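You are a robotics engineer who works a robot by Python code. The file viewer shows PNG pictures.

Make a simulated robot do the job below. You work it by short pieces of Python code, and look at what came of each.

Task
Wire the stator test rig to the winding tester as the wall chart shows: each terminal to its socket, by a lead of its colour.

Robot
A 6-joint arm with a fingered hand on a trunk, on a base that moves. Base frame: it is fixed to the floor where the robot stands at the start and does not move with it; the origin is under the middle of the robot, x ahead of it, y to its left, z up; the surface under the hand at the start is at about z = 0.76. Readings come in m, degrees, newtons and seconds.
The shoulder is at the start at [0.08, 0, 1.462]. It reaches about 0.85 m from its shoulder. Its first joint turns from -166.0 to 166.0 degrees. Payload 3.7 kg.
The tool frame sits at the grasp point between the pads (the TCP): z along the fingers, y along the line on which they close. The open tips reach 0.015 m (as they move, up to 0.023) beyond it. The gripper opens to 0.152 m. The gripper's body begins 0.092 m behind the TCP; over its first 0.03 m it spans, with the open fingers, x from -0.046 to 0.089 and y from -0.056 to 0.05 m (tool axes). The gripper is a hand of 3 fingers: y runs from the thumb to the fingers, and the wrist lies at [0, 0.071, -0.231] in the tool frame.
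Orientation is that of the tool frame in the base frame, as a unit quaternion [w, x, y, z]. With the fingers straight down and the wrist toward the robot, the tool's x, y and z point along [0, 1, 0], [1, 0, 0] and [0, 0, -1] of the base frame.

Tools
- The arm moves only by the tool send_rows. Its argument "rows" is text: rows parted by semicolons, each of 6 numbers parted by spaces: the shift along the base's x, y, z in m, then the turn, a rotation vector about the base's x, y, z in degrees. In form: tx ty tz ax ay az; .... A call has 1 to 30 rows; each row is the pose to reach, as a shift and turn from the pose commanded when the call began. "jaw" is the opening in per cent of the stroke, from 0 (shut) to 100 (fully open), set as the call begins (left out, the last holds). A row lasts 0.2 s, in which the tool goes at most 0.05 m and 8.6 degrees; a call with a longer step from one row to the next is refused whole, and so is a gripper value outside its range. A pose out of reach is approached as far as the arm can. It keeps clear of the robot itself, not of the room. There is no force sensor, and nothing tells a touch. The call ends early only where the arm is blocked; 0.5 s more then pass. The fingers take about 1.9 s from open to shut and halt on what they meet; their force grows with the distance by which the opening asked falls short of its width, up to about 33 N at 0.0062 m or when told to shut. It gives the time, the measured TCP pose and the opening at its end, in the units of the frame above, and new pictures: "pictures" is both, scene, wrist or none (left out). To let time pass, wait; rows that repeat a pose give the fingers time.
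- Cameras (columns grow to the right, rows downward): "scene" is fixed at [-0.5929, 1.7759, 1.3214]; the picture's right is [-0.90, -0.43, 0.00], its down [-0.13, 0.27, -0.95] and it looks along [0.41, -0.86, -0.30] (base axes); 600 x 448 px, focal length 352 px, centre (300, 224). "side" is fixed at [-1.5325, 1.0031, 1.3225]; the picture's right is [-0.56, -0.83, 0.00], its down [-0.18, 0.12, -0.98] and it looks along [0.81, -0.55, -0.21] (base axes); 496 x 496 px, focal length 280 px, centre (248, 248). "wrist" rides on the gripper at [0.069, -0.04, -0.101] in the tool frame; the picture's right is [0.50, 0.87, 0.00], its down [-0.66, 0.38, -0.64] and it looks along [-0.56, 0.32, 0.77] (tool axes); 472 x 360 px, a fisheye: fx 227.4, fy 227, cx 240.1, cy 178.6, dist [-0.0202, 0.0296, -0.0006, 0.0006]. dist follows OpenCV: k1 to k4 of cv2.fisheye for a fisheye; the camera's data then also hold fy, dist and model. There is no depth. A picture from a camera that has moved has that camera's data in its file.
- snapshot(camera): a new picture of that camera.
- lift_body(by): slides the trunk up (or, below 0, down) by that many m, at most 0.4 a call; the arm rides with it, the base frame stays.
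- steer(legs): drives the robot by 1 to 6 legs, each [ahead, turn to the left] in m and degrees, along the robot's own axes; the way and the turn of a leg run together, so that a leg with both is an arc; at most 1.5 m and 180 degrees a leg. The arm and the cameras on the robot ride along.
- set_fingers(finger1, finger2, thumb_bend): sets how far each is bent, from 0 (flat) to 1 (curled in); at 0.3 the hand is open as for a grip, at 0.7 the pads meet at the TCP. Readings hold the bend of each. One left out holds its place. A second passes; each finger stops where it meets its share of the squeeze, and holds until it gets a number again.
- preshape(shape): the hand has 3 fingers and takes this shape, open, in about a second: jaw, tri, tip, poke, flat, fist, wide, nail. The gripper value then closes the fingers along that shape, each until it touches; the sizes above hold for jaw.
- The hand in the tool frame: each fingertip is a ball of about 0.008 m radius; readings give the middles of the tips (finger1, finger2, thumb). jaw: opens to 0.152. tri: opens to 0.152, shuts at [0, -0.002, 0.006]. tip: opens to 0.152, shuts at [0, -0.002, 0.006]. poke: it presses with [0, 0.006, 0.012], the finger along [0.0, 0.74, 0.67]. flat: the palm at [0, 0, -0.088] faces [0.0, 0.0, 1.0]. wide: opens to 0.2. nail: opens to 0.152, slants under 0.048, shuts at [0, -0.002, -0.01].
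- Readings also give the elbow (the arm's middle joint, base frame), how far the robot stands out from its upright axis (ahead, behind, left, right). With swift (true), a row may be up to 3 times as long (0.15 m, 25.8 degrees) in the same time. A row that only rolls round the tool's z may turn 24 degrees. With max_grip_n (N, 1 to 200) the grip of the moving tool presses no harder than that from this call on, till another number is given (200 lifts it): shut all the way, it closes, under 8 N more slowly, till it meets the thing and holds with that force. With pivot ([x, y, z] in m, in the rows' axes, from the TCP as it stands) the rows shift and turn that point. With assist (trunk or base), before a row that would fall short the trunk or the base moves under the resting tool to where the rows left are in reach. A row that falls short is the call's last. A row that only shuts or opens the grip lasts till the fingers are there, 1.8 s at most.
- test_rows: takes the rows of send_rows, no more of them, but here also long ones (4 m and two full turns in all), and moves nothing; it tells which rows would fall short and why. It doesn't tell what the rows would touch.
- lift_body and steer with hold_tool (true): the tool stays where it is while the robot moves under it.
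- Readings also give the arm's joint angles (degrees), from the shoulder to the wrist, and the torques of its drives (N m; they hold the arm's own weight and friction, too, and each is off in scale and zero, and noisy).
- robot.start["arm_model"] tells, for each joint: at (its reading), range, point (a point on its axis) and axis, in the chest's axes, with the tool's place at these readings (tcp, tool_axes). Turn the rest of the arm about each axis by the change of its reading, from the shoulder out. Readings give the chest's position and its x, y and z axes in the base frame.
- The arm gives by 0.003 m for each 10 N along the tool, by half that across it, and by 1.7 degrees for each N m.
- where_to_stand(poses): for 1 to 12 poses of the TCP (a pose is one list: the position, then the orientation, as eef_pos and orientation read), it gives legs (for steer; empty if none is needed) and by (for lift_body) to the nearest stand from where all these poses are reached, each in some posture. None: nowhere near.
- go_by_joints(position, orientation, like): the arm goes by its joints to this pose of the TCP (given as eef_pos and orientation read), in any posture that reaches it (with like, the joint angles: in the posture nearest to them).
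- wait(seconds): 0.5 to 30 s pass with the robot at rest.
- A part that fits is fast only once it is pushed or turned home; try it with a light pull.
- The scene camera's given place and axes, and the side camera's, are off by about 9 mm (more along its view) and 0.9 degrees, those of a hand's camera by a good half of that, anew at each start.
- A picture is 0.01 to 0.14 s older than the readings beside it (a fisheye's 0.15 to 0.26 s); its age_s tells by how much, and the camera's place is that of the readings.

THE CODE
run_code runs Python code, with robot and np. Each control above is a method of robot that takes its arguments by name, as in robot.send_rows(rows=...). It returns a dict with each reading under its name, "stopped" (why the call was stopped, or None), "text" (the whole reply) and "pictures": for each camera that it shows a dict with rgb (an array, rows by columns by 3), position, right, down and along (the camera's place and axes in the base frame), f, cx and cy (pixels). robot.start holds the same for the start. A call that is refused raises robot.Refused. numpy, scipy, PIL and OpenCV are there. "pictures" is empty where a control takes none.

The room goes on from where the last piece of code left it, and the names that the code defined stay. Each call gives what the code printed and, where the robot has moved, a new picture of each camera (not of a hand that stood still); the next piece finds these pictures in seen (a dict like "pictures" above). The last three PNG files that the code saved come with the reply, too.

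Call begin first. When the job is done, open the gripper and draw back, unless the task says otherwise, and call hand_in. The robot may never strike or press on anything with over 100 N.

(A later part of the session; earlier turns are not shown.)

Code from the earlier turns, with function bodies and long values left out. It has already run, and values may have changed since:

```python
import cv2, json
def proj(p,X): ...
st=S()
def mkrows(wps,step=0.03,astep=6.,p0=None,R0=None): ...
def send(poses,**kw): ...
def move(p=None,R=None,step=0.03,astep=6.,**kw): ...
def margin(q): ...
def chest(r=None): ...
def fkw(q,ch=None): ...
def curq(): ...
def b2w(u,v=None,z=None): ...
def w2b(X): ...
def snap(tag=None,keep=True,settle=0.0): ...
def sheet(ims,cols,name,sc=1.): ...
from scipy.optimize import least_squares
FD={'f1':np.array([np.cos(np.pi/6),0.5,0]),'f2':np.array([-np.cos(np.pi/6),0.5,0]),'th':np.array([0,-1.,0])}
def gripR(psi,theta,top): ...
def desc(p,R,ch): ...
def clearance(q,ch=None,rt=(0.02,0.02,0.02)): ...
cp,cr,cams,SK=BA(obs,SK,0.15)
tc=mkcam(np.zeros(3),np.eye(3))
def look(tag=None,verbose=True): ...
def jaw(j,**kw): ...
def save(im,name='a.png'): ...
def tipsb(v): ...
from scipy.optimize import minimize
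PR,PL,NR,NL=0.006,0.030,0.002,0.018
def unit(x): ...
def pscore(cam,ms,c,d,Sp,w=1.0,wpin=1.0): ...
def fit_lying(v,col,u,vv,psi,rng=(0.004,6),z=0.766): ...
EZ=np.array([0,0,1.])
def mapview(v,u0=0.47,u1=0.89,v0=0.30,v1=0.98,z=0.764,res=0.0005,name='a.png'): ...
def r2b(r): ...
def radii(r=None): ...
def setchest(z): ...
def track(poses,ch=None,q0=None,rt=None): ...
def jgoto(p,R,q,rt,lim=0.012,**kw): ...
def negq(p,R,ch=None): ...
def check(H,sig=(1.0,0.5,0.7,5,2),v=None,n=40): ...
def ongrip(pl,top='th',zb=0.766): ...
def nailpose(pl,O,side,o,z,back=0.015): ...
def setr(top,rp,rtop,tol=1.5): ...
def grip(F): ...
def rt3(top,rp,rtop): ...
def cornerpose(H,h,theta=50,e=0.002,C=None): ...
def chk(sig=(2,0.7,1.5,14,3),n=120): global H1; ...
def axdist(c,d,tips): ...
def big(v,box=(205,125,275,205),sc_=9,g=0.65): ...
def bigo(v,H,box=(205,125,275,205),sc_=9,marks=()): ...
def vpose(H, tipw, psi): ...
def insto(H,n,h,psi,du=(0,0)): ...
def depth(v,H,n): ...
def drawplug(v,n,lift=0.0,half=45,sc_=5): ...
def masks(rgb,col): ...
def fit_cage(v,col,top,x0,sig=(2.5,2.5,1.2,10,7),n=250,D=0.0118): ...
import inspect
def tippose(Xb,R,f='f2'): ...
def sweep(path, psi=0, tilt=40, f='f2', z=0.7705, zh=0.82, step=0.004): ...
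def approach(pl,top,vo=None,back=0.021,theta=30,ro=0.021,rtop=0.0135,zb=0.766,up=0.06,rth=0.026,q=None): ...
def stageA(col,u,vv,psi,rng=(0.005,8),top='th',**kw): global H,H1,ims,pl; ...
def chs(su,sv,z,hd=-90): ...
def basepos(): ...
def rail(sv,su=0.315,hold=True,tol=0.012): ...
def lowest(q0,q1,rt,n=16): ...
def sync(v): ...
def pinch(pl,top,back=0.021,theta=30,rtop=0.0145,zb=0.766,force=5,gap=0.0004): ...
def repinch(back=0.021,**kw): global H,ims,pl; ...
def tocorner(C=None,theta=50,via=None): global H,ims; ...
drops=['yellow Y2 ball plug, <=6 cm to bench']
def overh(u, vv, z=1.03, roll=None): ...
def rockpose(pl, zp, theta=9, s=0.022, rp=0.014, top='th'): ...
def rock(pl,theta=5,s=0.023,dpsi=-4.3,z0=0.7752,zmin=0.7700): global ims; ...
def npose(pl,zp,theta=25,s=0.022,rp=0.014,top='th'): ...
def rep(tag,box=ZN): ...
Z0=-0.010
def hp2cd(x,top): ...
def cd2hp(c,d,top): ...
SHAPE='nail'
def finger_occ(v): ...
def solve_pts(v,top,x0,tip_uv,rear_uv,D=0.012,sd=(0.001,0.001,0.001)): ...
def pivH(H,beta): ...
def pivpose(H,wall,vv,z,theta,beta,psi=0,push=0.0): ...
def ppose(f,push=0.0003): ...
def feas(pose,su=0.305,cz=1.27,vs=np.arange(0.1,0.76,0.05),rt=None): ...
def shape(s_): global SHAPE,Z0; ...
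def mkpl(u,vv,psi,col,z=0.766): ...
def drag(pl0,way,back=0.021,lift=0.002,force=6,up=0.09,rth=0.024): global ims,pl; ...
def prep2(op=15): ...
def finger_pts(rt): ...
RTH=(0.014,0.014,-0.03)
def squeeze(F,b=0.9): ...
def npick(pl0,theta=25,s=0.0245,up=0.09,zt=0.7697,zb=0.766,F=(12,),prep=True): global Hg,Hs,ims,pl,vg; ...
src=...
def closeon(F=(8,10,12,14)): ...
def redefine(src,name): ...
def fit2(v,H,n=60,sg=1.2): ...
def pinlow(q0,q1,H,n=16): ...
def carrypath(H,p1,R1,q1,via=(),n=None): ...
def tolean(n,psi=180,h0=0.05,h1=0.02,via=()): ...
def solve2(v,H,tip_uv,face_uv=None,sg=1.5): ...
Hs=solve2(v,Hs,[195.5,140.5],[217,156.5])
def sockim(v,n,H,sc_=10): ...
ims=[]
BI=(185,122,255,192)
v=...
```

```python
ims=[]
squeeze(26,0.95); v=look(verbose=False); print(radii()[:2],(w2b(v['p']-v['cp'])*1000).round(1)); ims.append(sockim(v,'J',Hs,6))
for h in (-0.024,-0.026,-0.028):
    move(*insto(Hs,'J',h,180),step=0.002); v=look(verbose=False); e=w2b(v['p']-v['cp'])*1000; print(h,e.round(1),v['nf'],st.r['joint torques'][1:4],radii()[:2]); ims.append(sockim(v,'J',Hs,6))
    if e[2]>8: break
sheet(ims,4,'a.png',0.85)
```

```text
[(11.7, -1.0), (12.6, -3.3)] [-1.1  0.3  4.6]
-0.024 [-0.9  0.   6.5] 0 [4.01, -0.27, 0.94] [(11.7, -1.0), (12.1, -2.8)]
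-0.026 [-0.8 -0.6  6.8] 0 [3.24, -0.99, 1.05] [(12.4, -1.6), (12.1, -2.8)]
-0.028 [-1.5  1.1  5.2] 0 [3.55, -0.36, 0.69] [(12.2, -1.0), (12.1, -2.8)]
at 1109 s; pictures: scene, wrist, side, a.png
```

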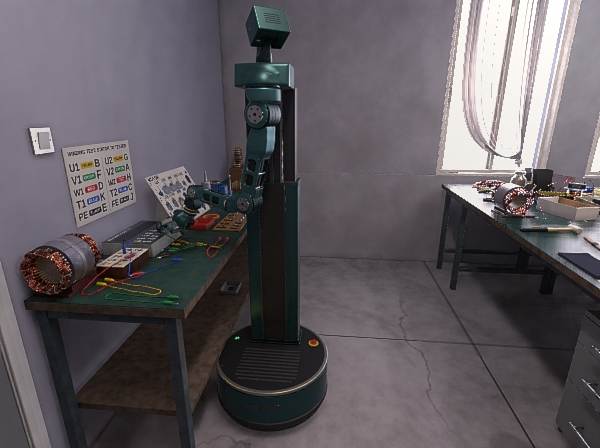

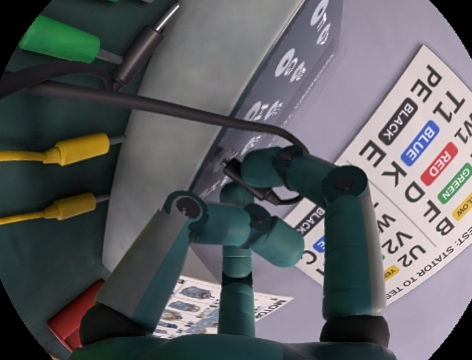

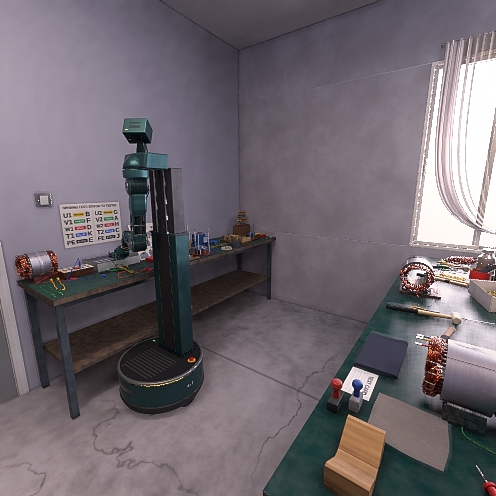

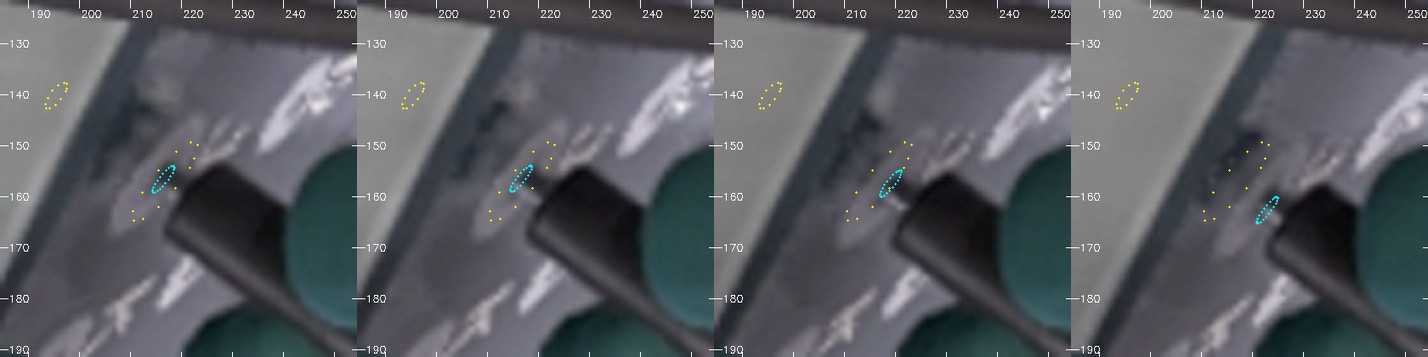

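```python
ims=[]; BI=(190,125,280,215)
def rep2(tag,n='J'):
    v=look(verbose=False); e=w2b(v['p']-v['cp'])*1000; print(tag,e.round(1),v['nf'],st.r['joint torques'][1:4],radii()[:2]); ims.append(sockim(v,n,Hs,4)); return v,e
move(*insto(Hs,'J',-0.022,180),step=0.003); grip(3); st.r=robot.wait(seconds=0.5); rep2('loose')
move(*insto(Hs,'J',-0.016,180),step=0.002); v,e=rep2('up6')
if e[2]>-2.5:
    move(*insto(Hs,'J',-0.0055,180),step=0.002); rep2('up17')
sheet(ims,3,'a.png',1.2)
```

```text
loose [-1.7  0.7 -0.7] 0 [8.44, 0.36, 4.68] [(12.2, -1.0), (11.9, -1.3)]
up6 [-0.3  0.4 -1. ] 0 [12.36, -0.19, 8.26] [(12.2, -1.0), (11.9, -1.3)]
up17 [-0.6 -0.1  0.4] 5 [7.83, -0.57, 5.3] [(12.2, -1.0), (11.9, -1.3)]
at 1115 s; pictures: scene, wrist, side, a.png
```

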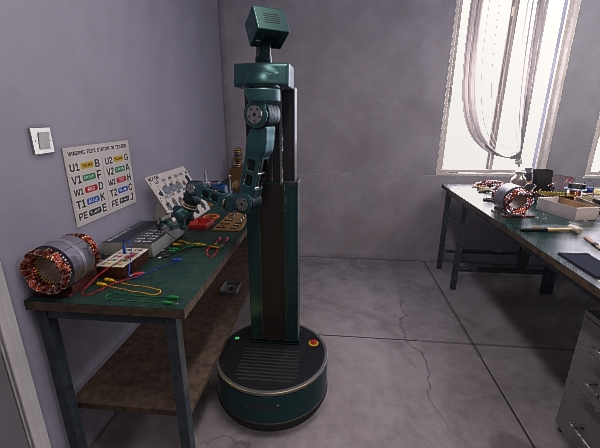

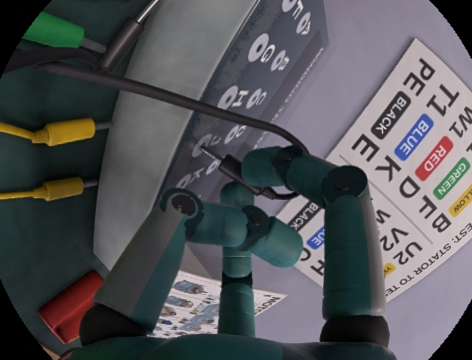

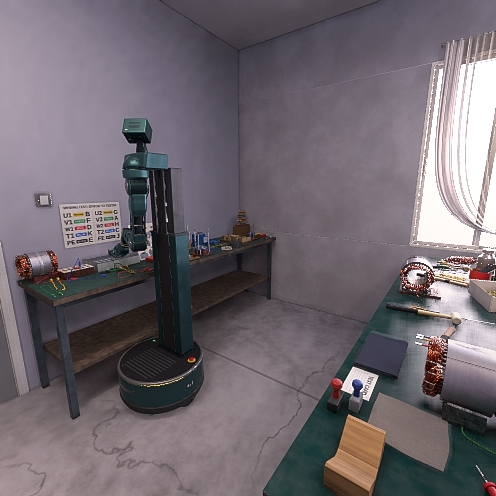

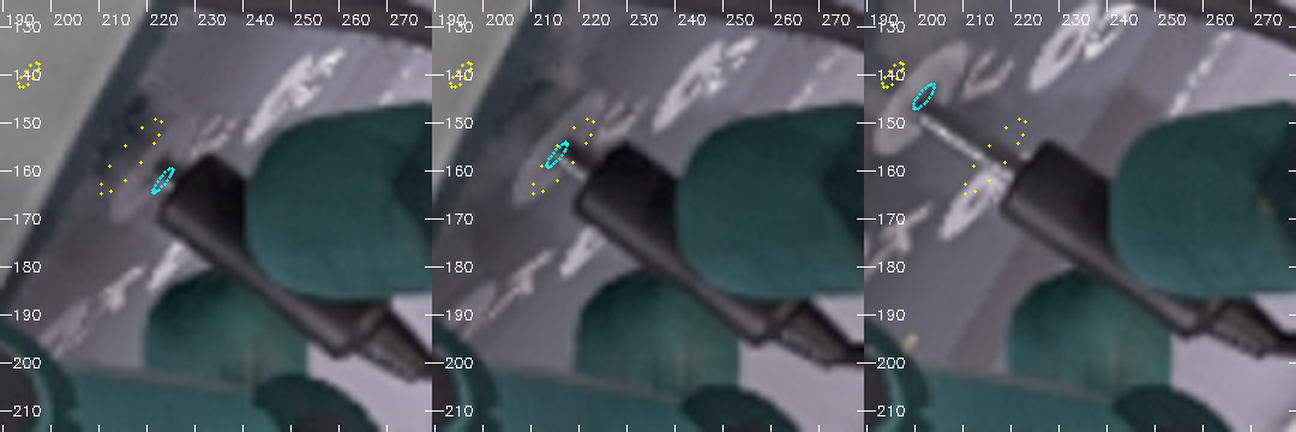

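```python
ims=[]
grip(26); move(*insto(Hs,'J',-0.0225,180),step=0.002); rep2('down')
move(*insto(Hs,'J',-0.0195,180),step=0.002); v,e=rep2('unload')
grip(200); st.r=robot.set_fingers(finger1=float(r2b(0.018)),finger2=float(r2b(0.018))); v,e=rep2('open')
def shpose(n,hs,R=None):
    # the two jaw-slanted tips on the socket's axis, hs above the panel
    R=st.R if R is None else R; return SK[n]+[0,0,hs]-R@(-FD['th']*0.0055+EZ*0.0068),R
print('tips above panel',(tipsb(v)[:2]-w2b(SK['J'])).round(4))
move(*shpose('J',0.041),step=0.004); v,e=rep2('shoulder'); print((tipsb(v)[:2]-w2b(SK['J'])).round(4))
sheet(ims,4,'a.png')
```

```text
down [-1.1  0.7  2.4] 0 [6.69, -0.55, 3.98] [(12.2, -1.0), (11.9, -1.3)]
unload [ 0.6  0.4 -0.1] 0 [10.21, -0.3, 6.57] [(12.2, -1.0), (11.9, -1.3)]
open [ 0.4  0.3 -0.3] 0 [8.02, -0.38, 5.28] [(19.5, 5.5), (19.2, 6.2)]
tips above panel [[ 0.003   0.0172  0.0234]
 [ 0.0058 -0.0156  0.021 ]]
shoulder [ 0.3 -0.3 -0.7] 10 [9.1, 0.18, 6.21] [(17.7, 5.4), (19.2, 6.2)]
[[-0.0004  0.015   0.0445]
 [ 0.0032 -0.0167  0.0436]]
at 1125 s; pictures: scene, wrist, side, a.png
```

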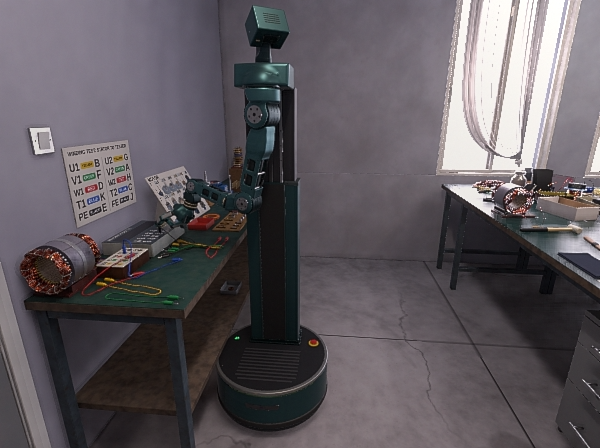

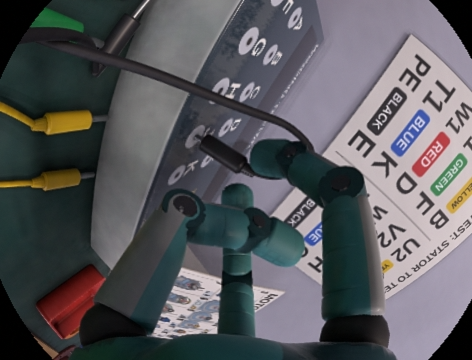

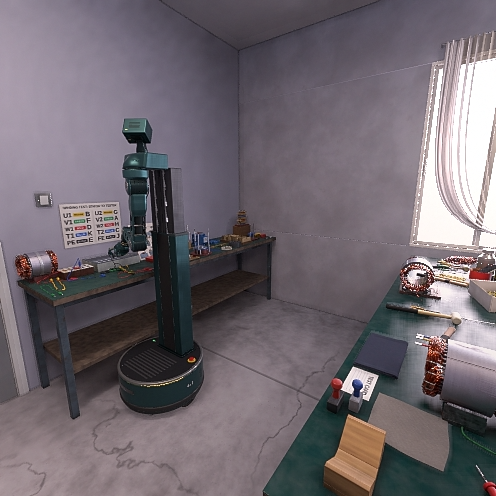

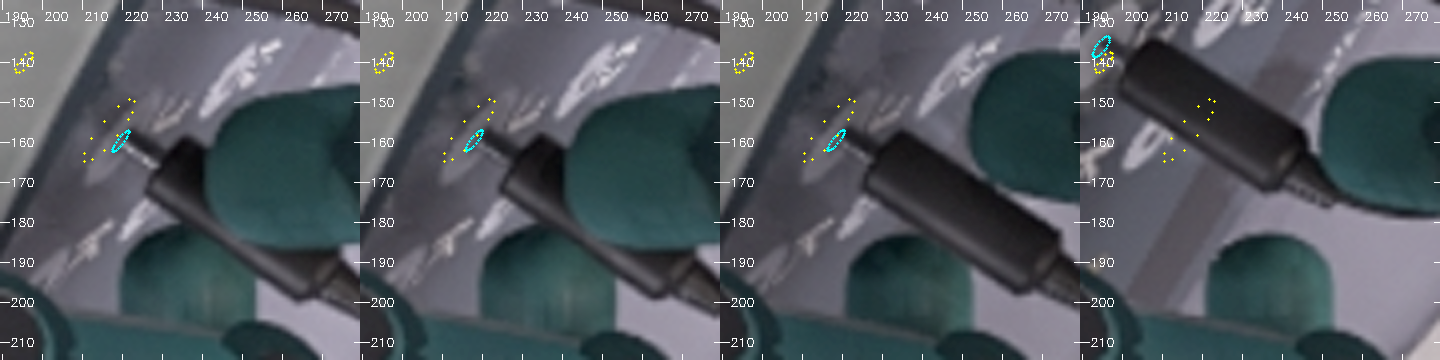

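```python
ims=[]; sync(v); R0=st.R.copy()
move(*shpose('J',0.044,R0)); grip(25); st.r=robot.set_fingers(finger1=0.76,finger2=0.76); st.r=robot.wait(seconds=0.5); v,e=rep2('closed')
for hs in (0.039,0.035,0.032,0.030,0.028,0.026):
    move(*shpose('J',hs,R0),step=0.002); v,e=rep2(hs)
    if e[2]>8: break
sheet(ims,4,'a.png')
```

```text
closed [0.3 0.1 0.9] 13 [6.08, -0.97, 4.3] [(6.1, 1.7), (8.2, 4.1)]
0.039 [1.5 0.4 4.2] 12 [3.31, -0.43, 0.94] [(6.0, 2.1), (7.9, 2.8)]
0.035 [ 1.5 -0.4  7.6] 9 [0.12, -0.72, -0.33] [(6.0, 2.1), (7.9, 2.8)]
0.032 [ 1.8 -0.1  9.9] 9 [-1.25, -0.63, -2.37] [(6.0, 2.1), (7.9, 2.8)]
at 1132 s; pictures: scene, wrist, side, a.png
```

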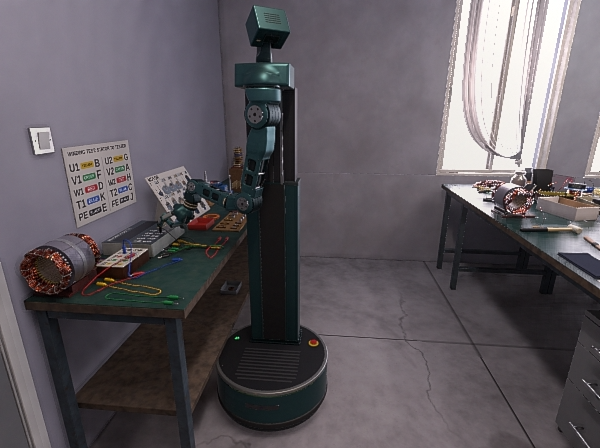

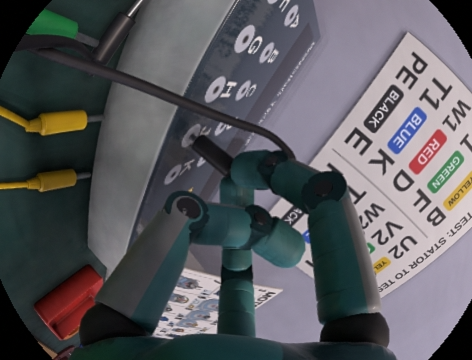

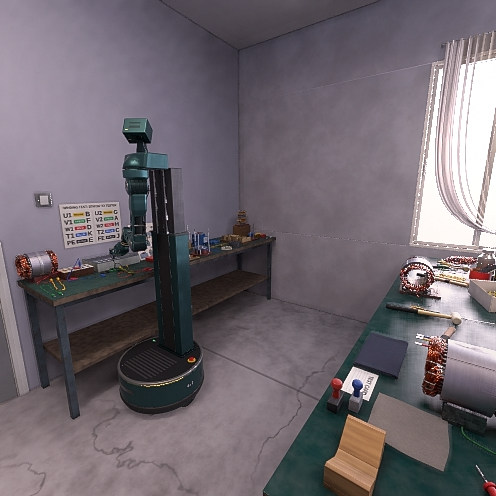

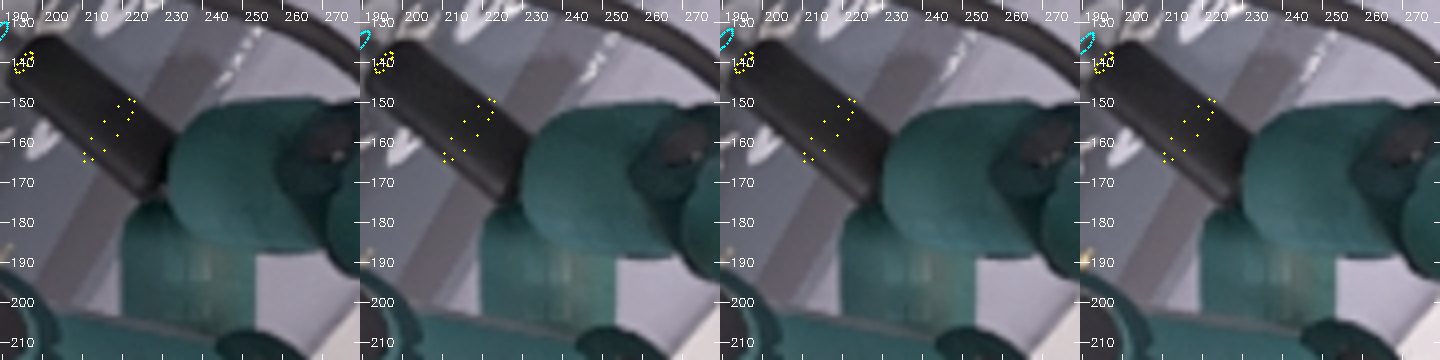

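```python
ims=[]; BI=(175,115,275,205)
move(*shpose('J',0.044,R0),step=0.004); grip(200); st.r=robot.set_fingers(finger1=float(r2b(0.019)),finger2=float(r2b(0.019))); v,e=rep2('open')
def fit_stand(v,n,col,x0=(4,0,0)):
    # gap (mm) and two tilts (deg) of a plug standing in socket n
    ms=masks(v['rgb'],col); Sp=finger_occ(v); Sp[:,:3]=v['p']+Sp[:,:3]@v['R'].T
    def cd(x): d=-unit(EZ+b2w(np.radians(x[1]),np.radians(x[2]),0)); return SK[n]-d*x[0]/1000,d
    o=minimize(lambda x:-pscore(v['cam'],ms,*cd(x),Sp,1.5,0)+0.02*(x[1]**2+x[2]**2),x0,method='Nelder-Mead',options=dict(initial_simplex=np.array(x0)+np.vstack([np.zeros(3),np.diag([2,3,3.])])))
    return o.x,cd(o.x)
save(np.hstack([big(v,BI,6,0.7),drawplug(v,'J',0.006,45,6)]))
```

```text
open [ 0.3 -0.4 -0.3] 12 [11.42, -0.59, 7.97] [(15.4, 5.3), (20.5, 6.3)]
at 1136 s; pictures: scene, wrist, side, a.png
```

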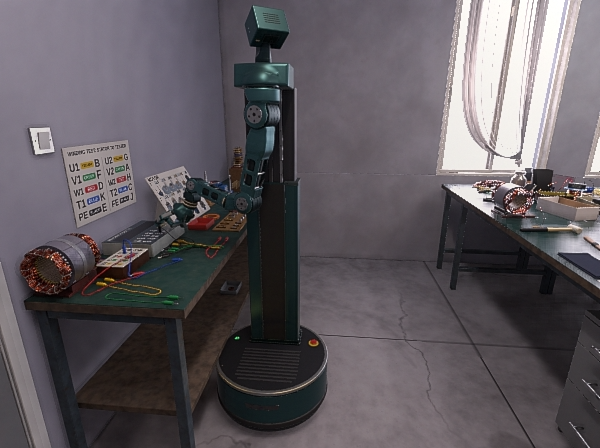

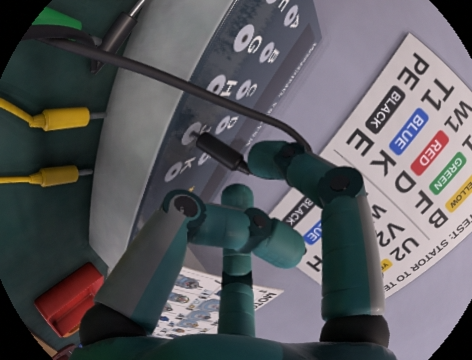

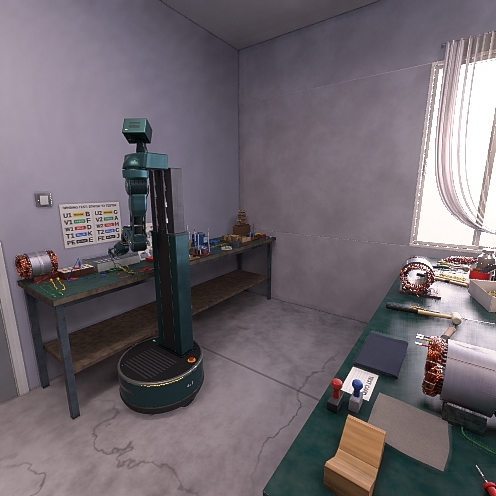

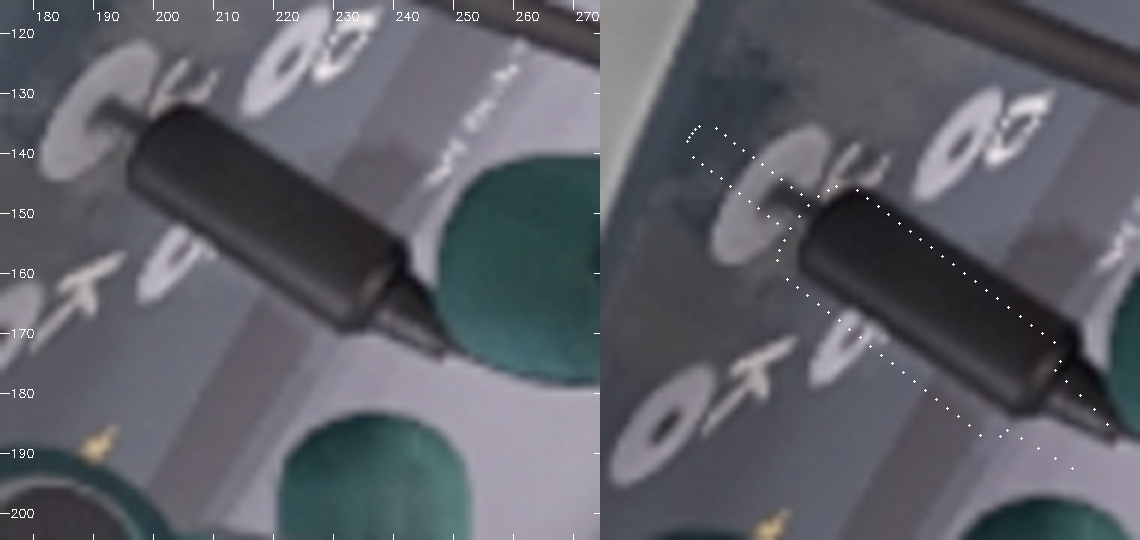

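```python
def vgpose(n,hs,psi):
    # upright jaw, its tips' centre hs above socket n
    R=gripR(psi,0,'th'); return SK[n]+[0,0,hs]-R@(EZ*0.0065),R
def leave_lean():
    global SHAPE,Z0
    move(st.p-st.R[:,2]*0.012+[0,0,0.004],step=0.006); st.r=robot.set_fingers(finger1=0.5,finger2=0.5)
    move(st.p-st.R[:,2]*0.035,step=0.012); move(st.p+[0,0,0.04],step=0.015)
    st.r=robot.preshape(shape='jaw'); SHAPE='jaw'; Z0=0.006
leave_lean(); v=look(); sync(v); ims=[v['rgb']]
for a in(180,60,-60):
    for cz in(1.27,1.33): print(a,cz,feas(vgpose('J',0.02,a),cz=cz),'|',desc(*vgpose('J',0.10,a),(chest()[0]*[1,1,0]+[0,0,cz],chest()[1])))
```

```text
loc n=12 med px 0.03 true-cmd mm [-0.8  0.9  0.9] deg [-0.03 -0.06  0.06] true-read [-0.3 -2.1  1.1]
180 1.27    .   .   .   .   .   .   .   .   .   .   .   .   .   . | -
180 1.33    .   .   .   .   .   .   .   .   .   .   .   .   .   . | -
60 1.27  148 146 143 140 136 132 128 123 118 112 106  99  91   . | 42,-110,121 e84
60 1.33    . 141 138 135 130 126 121 116 110 105  98  91   .   . | 40,-102,114 e79
-60 1.27    .   . -86 -96-103-110-115-121-125-130-134-138-142-145 | -32,-101,-139 e92
-60 1.33    .   .   . -87 -95-102-108-114-119-124-129-133-137-140 | -32,-93,-133 e86
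at 1142 s; pictures: scene, wrist, side
```

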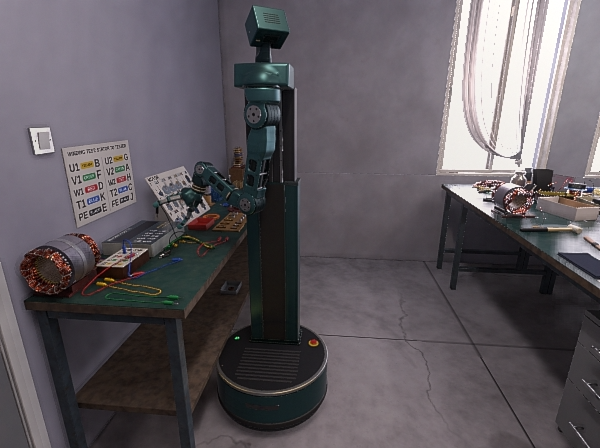

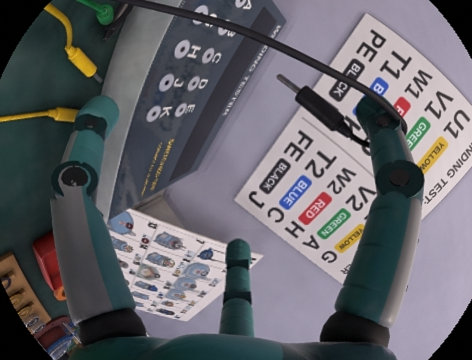

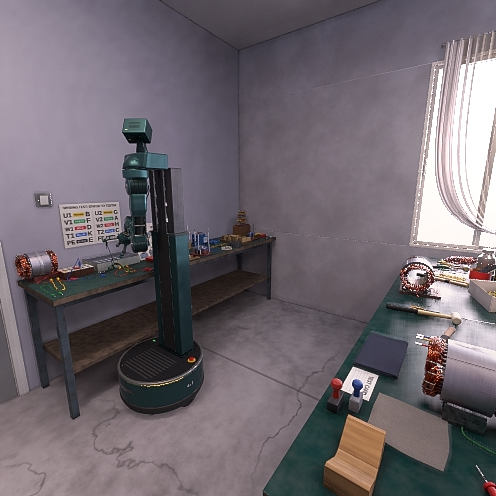

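```python
st.r=robot.set_fingers(finger2=float(r2b(0.04)),thumb_bend=float(r2b(0.04))); rt=(0.084,0.04,0.04)
Hf=dict(tip=np.array(st.r['fingertips'][0])); print(w2b(st.p+st.R@Hf['tip']),curq().round())
R=gripR(160,-50,'f1'); p,_=tippose([0.70,0.385,0.85],R,'f1'); q=negq(p,R); print(desc(p,R,chest()))
ps=carrypath(Hf,p,R,q,via=[(0.73,0.42,0.93)])+mkrows([tippose([0.69,0.37,0.785],R,'f1')],0.01,p0=p,R0=R)
tr=track(ps,rt=rt); print(len(ps),tr); assert tr['margin']>2 and min(x[0] for x in tr['cl'].values())>0.005
ims=[]
for i in range(0,len(ps),9):
    send(ps[i:i+9]); v=snap(); ims.append(v['rgb'])
sheet(ims,3,'a.png')
```

```text
[0.77419117 0.53084257 0.96761056] [ 113.    5.    0.  119.   12. -106.  -22.]
-54,-53,-84 e112 | 125,53,95 e112
31 {'margin': np.float64(10.7), 'jump': np.float64(4.8), 'q': array([106.,  -5.,   0., 101., -62., -43., -71.]), 'cl': {'arm': (0.162, 'table'), 'fing': (0.017, 'table'), 'body': (0.101, 'tray')}}
at 1154 s; pictures: scene, wrist, side, a.png
```

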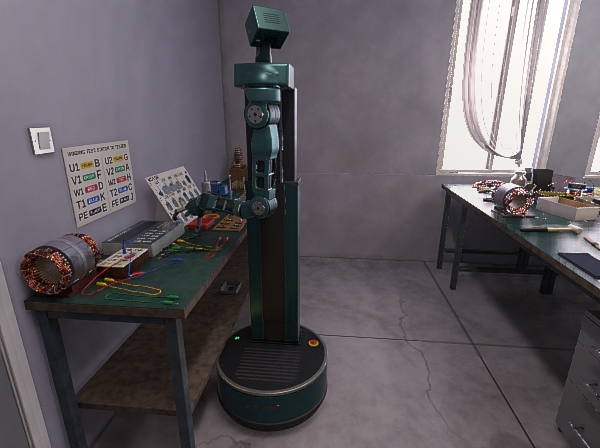

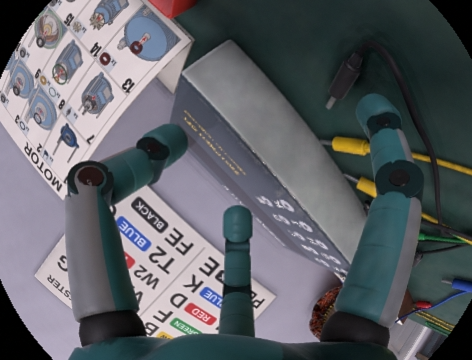

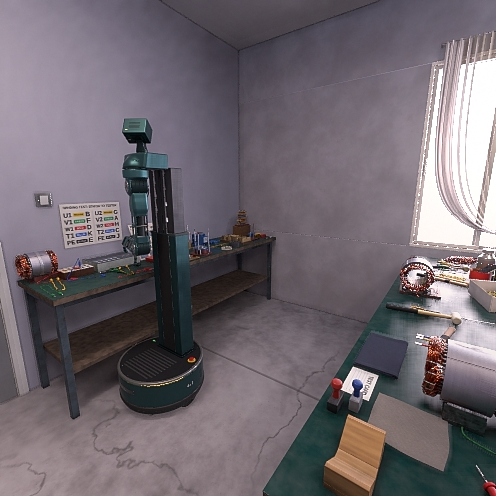

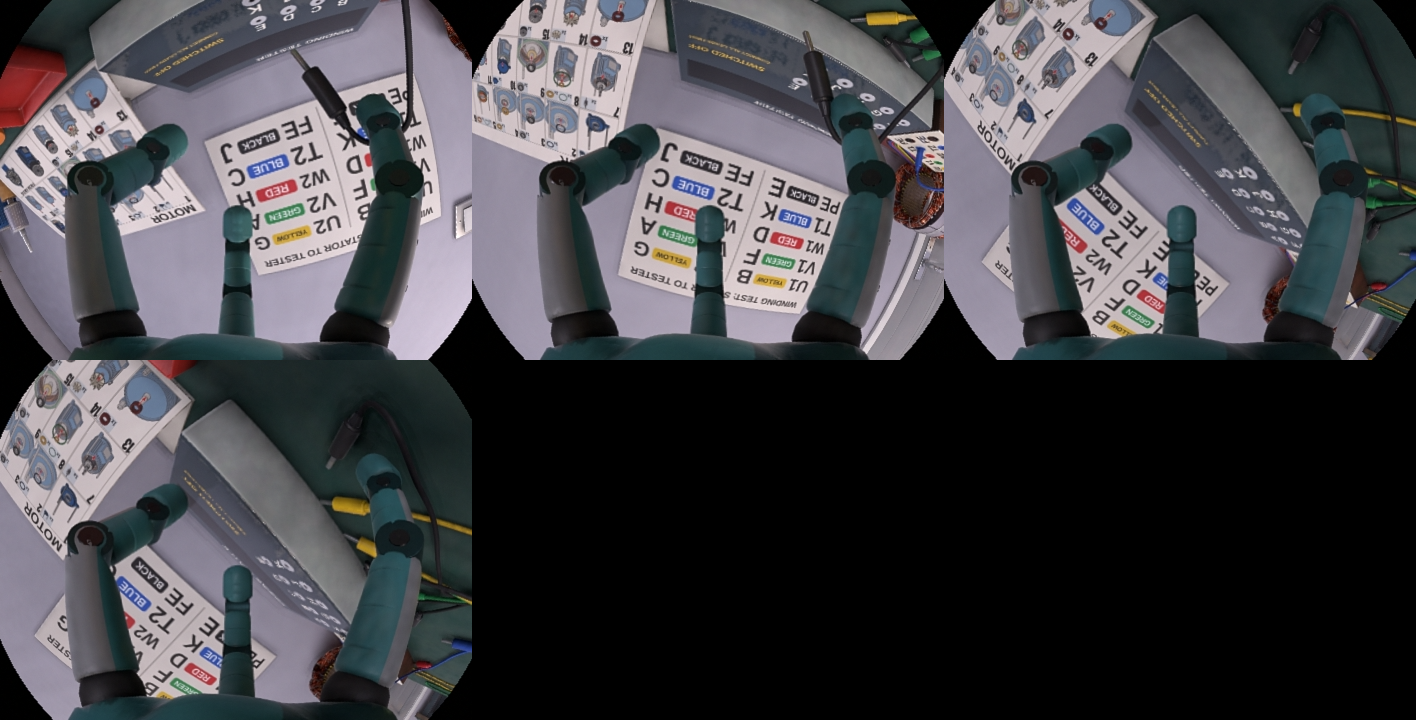

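```python
drops.append('black K2 plug pulled out of J by hooked cord, slid off finger onto bench')
move(st.p+[0,0,0.10],step=0.02); jaw(100); setchest(1.30)
vo=overh(0.66,0.47,1.05); print(vo['q']); mapview(vo,u0=0.47,u1=0.84,v0=0.26,v1=0.70,res=0.00045)
```

```text
loc n=10 med px 0.04 true-cmd mm [-0.5 -1.7 -1.2] deg [-0.06 -0.35  0.57] true-read [ 1.2  0.6 -1. ]
[75.5, 18.7, 0.0, 96.0, -72.2, -104.9, -148.1]
at 1161 s; pictures: scene, wrist, side, a.png
```

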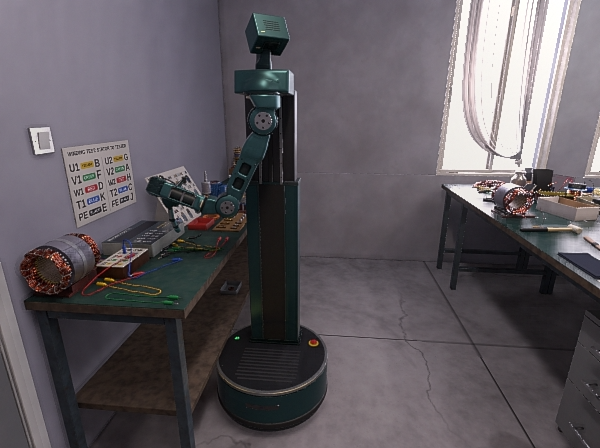

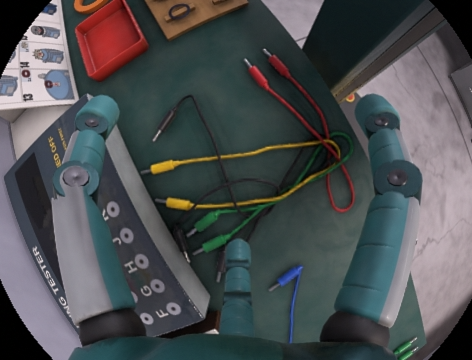

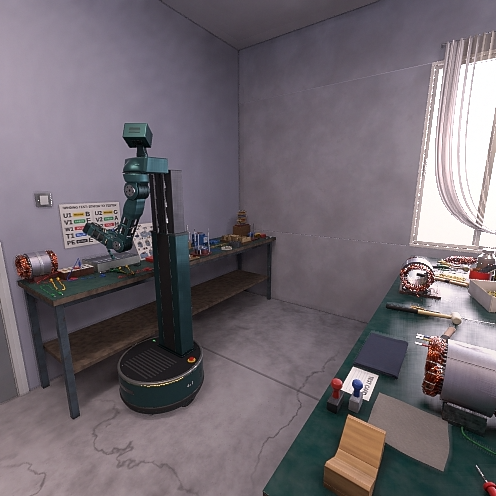

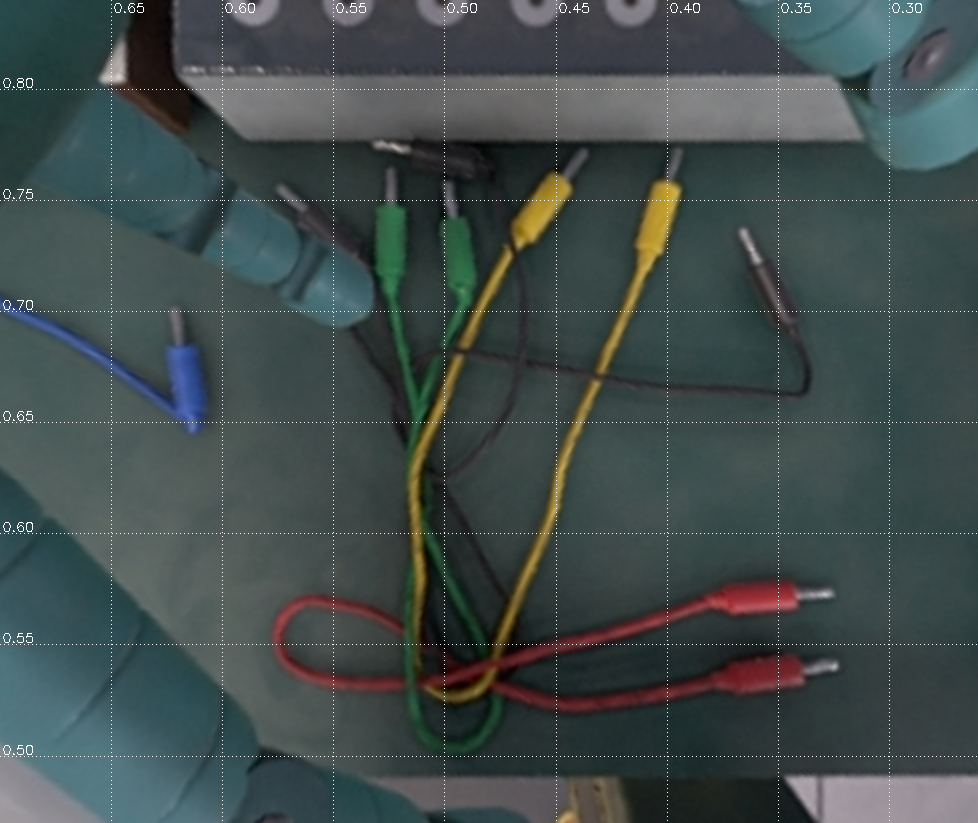

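```python
pl=fit_lying(vo,'black',0.721,0.359,24,rng=(0.005,8)); print(pl['b'].round(4),round(pl['psi'],1),round(pl['score']))
SHAPE='nail'; Z0=-0.010
vs=np.arange(0.0,0.76,0.05); print(' '*14,''.join('%4d'%(100*x) for x in vs))
for cz in(1.27,1.33):
    print('pick    %.2f  '%cz,feas(npose(pl,0.77,18,0.0245),cz=cz,vs=vs)); print('pick hi %.2f  '%cz,feas(npose(pl,0.87,18,0.0245),cz=cz,vs=vs))
Hn=dict(x=np.array([-11,0,28,65,0.]),top='th'); Hn['c'],Hn['d'],_=hp2cd(Hn['x'],'th'); Hn['tip']=Hn['c']+Hn['d']*NL
for n,aa in(('J',(225,240,255)),('G',(225,240)),('FE',(120,135)),('U2',(120,135,150))):
    for a in aa:
        for h in(-0.01,0.05): print('%-3s%4d %5.2f '%(n,a,h),feas(insto(Hn,n,h,a),cz=1.33,vs=vs))
for a in(225,240):
    ch=chs(0.305,0.25,1.33,90); p,R=insto(Hn,'J',-0.012,a); print(a,clearance(negq(p,R,ch),ch,RTH))
SHAPE='jaw'; Z0=0.006
```

```text
[0.7217 0.3599 0.766 ] 26.4 61
                  0   5  10  15  20  25  30  35  40  45  50  55  60  65  70  75
pick    1.27   -151-159   .   .   . 157 145 135 127 121 115 110 104  97  88   .
pick hi 1.27   -160-166   .   .   . 164 156 149 142 137 131 126 121 115 108  98
pick    1.33   -140-152-164   . 165 149 136 125 117 110 104  98  92  83   .   .
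pick hi 1.33   -155-162   .   .   . 160 150 141 134 127 122 117 111 105  97  84
J   225 -0.01    -3  -8 -14 -19 -26 -33 -40 -47 -55 -62 -69 -75 -82 -89   .   .
J   225  0.05    -3  -7 -12 -18 -24 -30 -37 -43 -50 -57 -64 -70 -76 -83 -90   .
J   240 -0.01   -29 -32 -36 -41 -47 -53 -60 -66 -73 -79 -86 -93-101   .   .   .
J   240  0.05   -25 -28 -33 -38 -43 -49 -55 -61 -68 -74 -80 -87 -94-102   .   .
J   255 -0.01     .   . -58 -62 -67 -72 -78 -84 -90 -97-104   .   .   .   .   .
J   255  0.05   -47 -49 -53 -57 -62 -67 -72 -78 -84 -91 -97-104   .   .   .   .
G   225 -0.01     .   .  -6 -12 -17 -23 -30 -37 -45 -52 -59 -66 -73 -80 -86   .
G   225  0.05     .  -1  -6 -10 -16 -21 -28 -34 -41 -48 -55 -61 -68 -74 -80 -87
G   240 -0.01     .   . -30 -34 -39 -45 -51 -57 -64 -71 -77 -84 -90 -98   .   .
G   240  0.05     . -23 -27 -31 -36 -41 -47 -53 -59 -65 -72 -78 -85 -91 -98   .
FE  120 -0.01     .   .   .   .   .   .   .   .   .   .   .  94  87  80  74  67
FE  120  0.05     .   .   .   .   .   .   .   .   . 103  94  88  81  75  68  62
FE  135 -0.01     .   .   .   .   .   .   .   .   .  90  83  76  69  63  55  48
FE  135  0.05     .   .   .   .   .   .   .   .  91  84  77  71  64  58  51  44
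U2  120 -0.01     .   .   .   .   .   .   .   .   .   .   .   .   . 100  92  85
U2  120  0.05     .   .   .   .   .   .   .   .   .   .   .   . 100  93  86  79
U2  135 -0.01     .   .   .   .   .   .   .   .   .   .   .   .  88  81  74  68
U2  135  0.05     .   .   .   .   .   .   .   .   .   .   .  89  82  75  69  63
U2  150 -0.01     .   .   .   .   .   .   .   .   .   .  85  76  69  63  56  49
U2  150  0.05     .   .   .   .   .   .   .   .   .   .  77  70  64  58  52  45
225 {'arm': (0.089, 'mchart'), 'fing': (0.003, 'tester'), 'body': (0.044, 'tester')}
240 {'arm': (0.043, 'mchart'), 'fing': (0.002, 'tester'), 'body': (0.032, 'tester')}
at 1161 s; pictures: none, as the robot has not moved
```

```python
def rts_now(): return tuple((-0.03 if x[0]<-15 else x[0]/1000) for x in radii())
def ride(sv,cz,p,R):
    # take the posture that pose (p,R) will need at the new stand, then roll there with the hand high
    setchest(cz); b=basepos()
    if abs(b['sv']-sv)>0.015:
        q=negq(p,R,chs(0.31,sv,cz,90)); assert q is not None; q=q.copy(); q[0]+=b['hd']-90
        rt=rts_now(); lw=lowest(curq(),q,rt); assert lw.min()>min(lw[0],0.90)-0.005 and lw[-1]>0.895,lw
        jgoto(*fkw(q),q,rt,lim=0.03); rail(sv,hold=False)
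    q=negq(p,R); rt=rts_now(); lw=lowest(curq(),q,rt); assert lw.min()>min(lw[0],lw[-1])-0.02,lw; jgoto(p,R,q,rt)
prep2()
p,R=npose(pl,0.92,18,0.0245); print(desc(p,R,chs(0.31,0.02,1.35,90)))
ride(0.02,1.35,p,R); print(st.r['joint angles'])
src=inspect.getsource(npick).replace("for f in F: squeeze(f)","for f in F: squeeze(f,0.95)").replace("save(bigo(vg,Hg,BH,7),'a.png')","Hg['g0']=float(np.clip(xg[4],-3,3)); x=Hg['x']+[-6,0,4,-6,0]; Hs=fit2(vg,dict(Hg,x=x),n=100); save(bigo(vg,Hs,BH,7),'a.png')")
redefine(src,'npick'); BH=(180,120,285,220)
npick(pl,theta=18,up=0.10,prep=False,F=(14,22,33),zt=0.7694)
```

```text
-18,-59,-160 e97
Traceback (most recent call last):
  File "code143", line 12, in <module>
    ride(0.02,1.35,p,R); print(st.r['joint angles'])
    ~~~~^^^^^^^^^^^^^^^
  File "code143", line 7, in ride
    rt=rts_now(); lw=lowest(curq(),q,rt); assert lw.min()>min(lw[0],0.90)-0.005 and lw[-1]>0.895,lw
                                                 ^^^^^^^^^^^^^^^^^^^^^^^^^^^^^^^^^^^^^^^^^^^^^^^
AssertionError: [0.896 0.892 0.889 0.886 0.883 0.881 0.88  0.88  0.88  0.88  0.882 0.884
 0.887 0.891 0.896 0.902 0.909]
at 1169 s; pictures: scene, wrist, side
```

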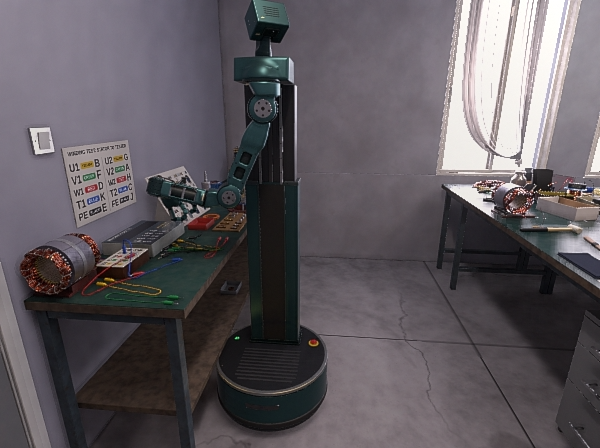

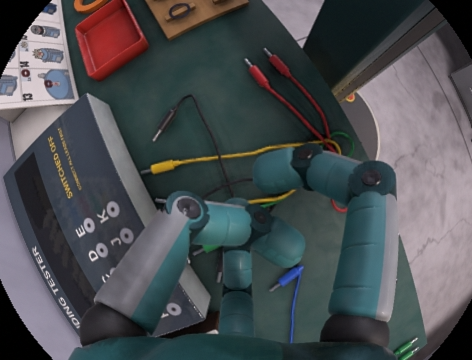

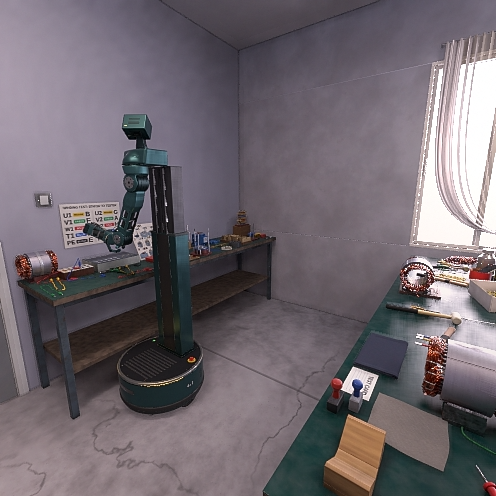

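```python
redefine(inspect.getsource(ride).replace("min(lw[0],0.90)-0.005","0.885"),'ride')
move(st.p+[0,0,0.035])
ride(0.02,1.35,p,R); print(st.r['joint angles'])
src=inspect.getsource(npick).replace("for f in F: squeeze(f)","for f in F: squeeze(f,0.95)").replace("save(bigo(vg,Hg,BH,7),'a.png')","Hg['g0']=float(np.clip(xg[4],-3,3)); x=Hg['x']+[-6,0,4,-6,0]; Hs=fit2(vg,dict(Hg,x=x),n=100); save(bigo(vg,Hs,BH,7),'a.png')")
redefine(src,'npick'); BH=(180,120,285,220)
npick(pl,theta=18,up=0.10,prep=False,F=(14,22,33),zt=0.7694)
```

```text
base {'u': 0.312, 'v': -0.059, 'hd': 90.2, 'su': 0.311, 'sv': 0.021, 'z': 1.347}
[45.6, 17.0, 0.0, 98.1, -17.6, -59.7, -160.7]
{'margin': np.float64(15.5), 'jump': np.float64(4.1), 'q': array([  45.,   16.,    0.,   66.,  -33.,  -30., -141.]), 'cl': {'arm': (0.133, 'tray'), 'fing': (0.002, 'table'), 'body': (0.036, 'mchart')}}
plug [0.7206 0.3602 0.766 ] 28.0 24 nf 4
offset [ 0.1 -0.8 -0.1] plug [0.7199 0.3615 0.766 ] 31.0 27
lag -0.3 torque -1.2
 close 8 [(13.6, -8.4), (13.9, -9.0)]
on table [-3.6  1.8 23.5 72.  -2.1] 24
[(11.2, -1.3), (11.3, -1.1), (-28.4, -40.5)]
held [-13.4   0.   29.1  65.4  -2. ] 16 [(11.2, -1.3), (11.3, -1.1)]
at 1197 s; pictures: scene, wrist, side, b.png, a.png
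```

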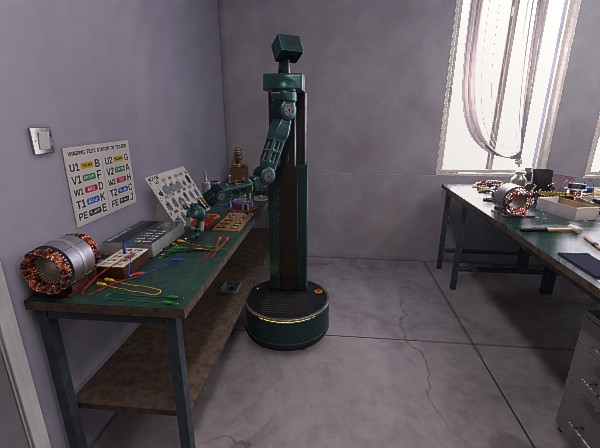

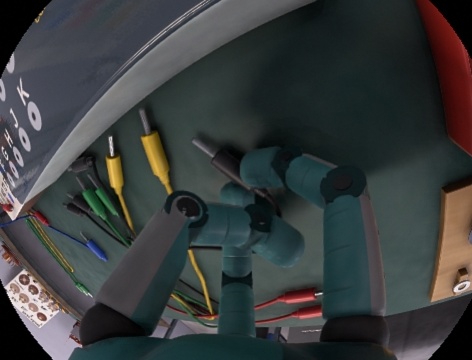

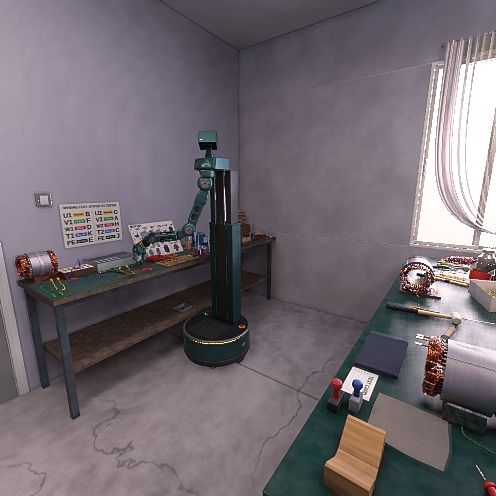

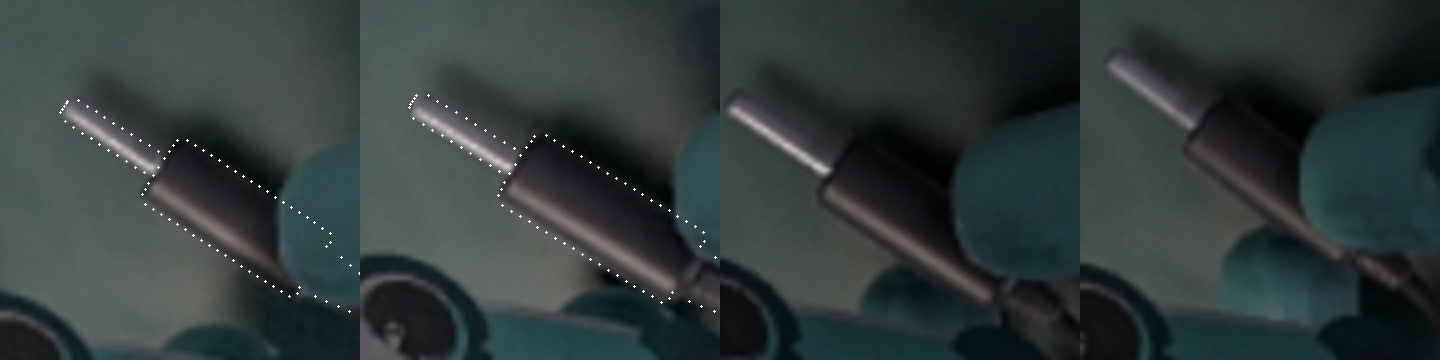

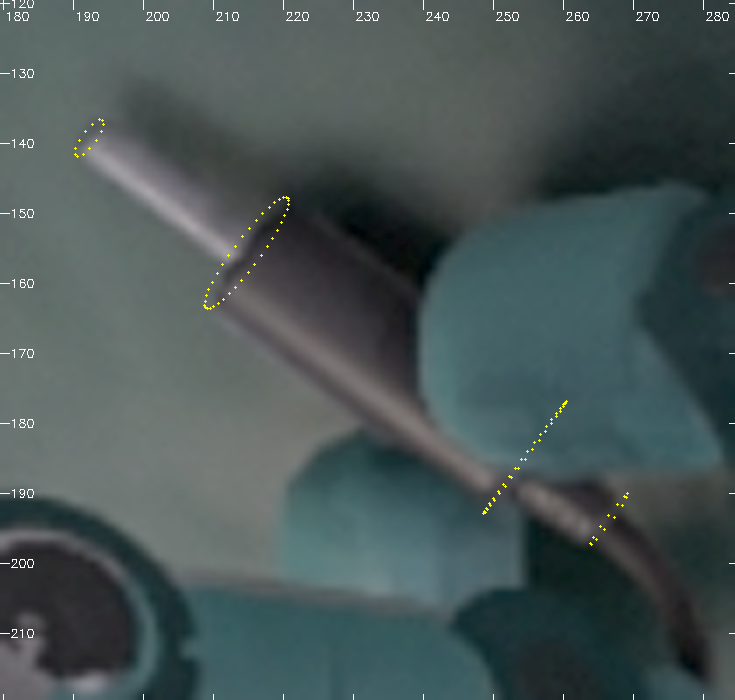

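```python
def tolean(n,psi=180,h0=0.05,h1=0.02,via=()):
    p,R=insto(Hs,n,h0,psi); q=negq(p,R); assert q is not None and margin(q)>2,desc(p,R,chest())
    ps=carrypath(Hs,p,R,q,via)+mkrows([insto(Hs,n,h1,psi)],0.012,p0=p,R0=R)
    tr=track(ps+[insto(Hs,n,-0.006,psi)],rt=RTH); print(len(ps),tr); assert tr and tr['margin']>2 and tr['jump']<20 and min(x[0] for x in tr['cl'].values())>0.002
    send(ps)
move(st.p+[0,0,0.085],step=0.012)
PSI=230; tolean('J',PSI)
v=look(); sync(v); Hs=fit2(v,Hs,n=30)
move(*insto(Hs,'J',0.005,PSI),step=0.005,astep=2); v=look(); sync(v); BI=(170,112,240,182)
save(np.hstack([big(v,BI,9,0.8),sockim(v,'J',Hs,9)]))
```

```text
35 {'margin': np.float64(11.5), 'jump': np.float64(9.5), 'q': array([ 54.,  37.,   0.,  43.,  11., -56., -22.]), 'cl': {'arm': (0.057, 'mchart'), 'fing': (0.009, 'tester'), 'body': (0.007, 'mchart')}}
loc n=12 med px 0.05 true-cmd mm [ 0.7  0.1 -0.1] deg [ 0.19 -0.25  0.23] true-read [ 0.9 -1.7 -0.5]
held [-14.2   0.   29.   66.7  -2.1] 1 [(11.2, -1.3), (11.3, -1.1)]
loc n=0  true-cmd mm [-0.9  1.8 -1.7] deg [-0.39  0.1  -0.28] true-read [0. 0. 0.]
at 1209 s; pictures: scene, wrist, side, a.png
```

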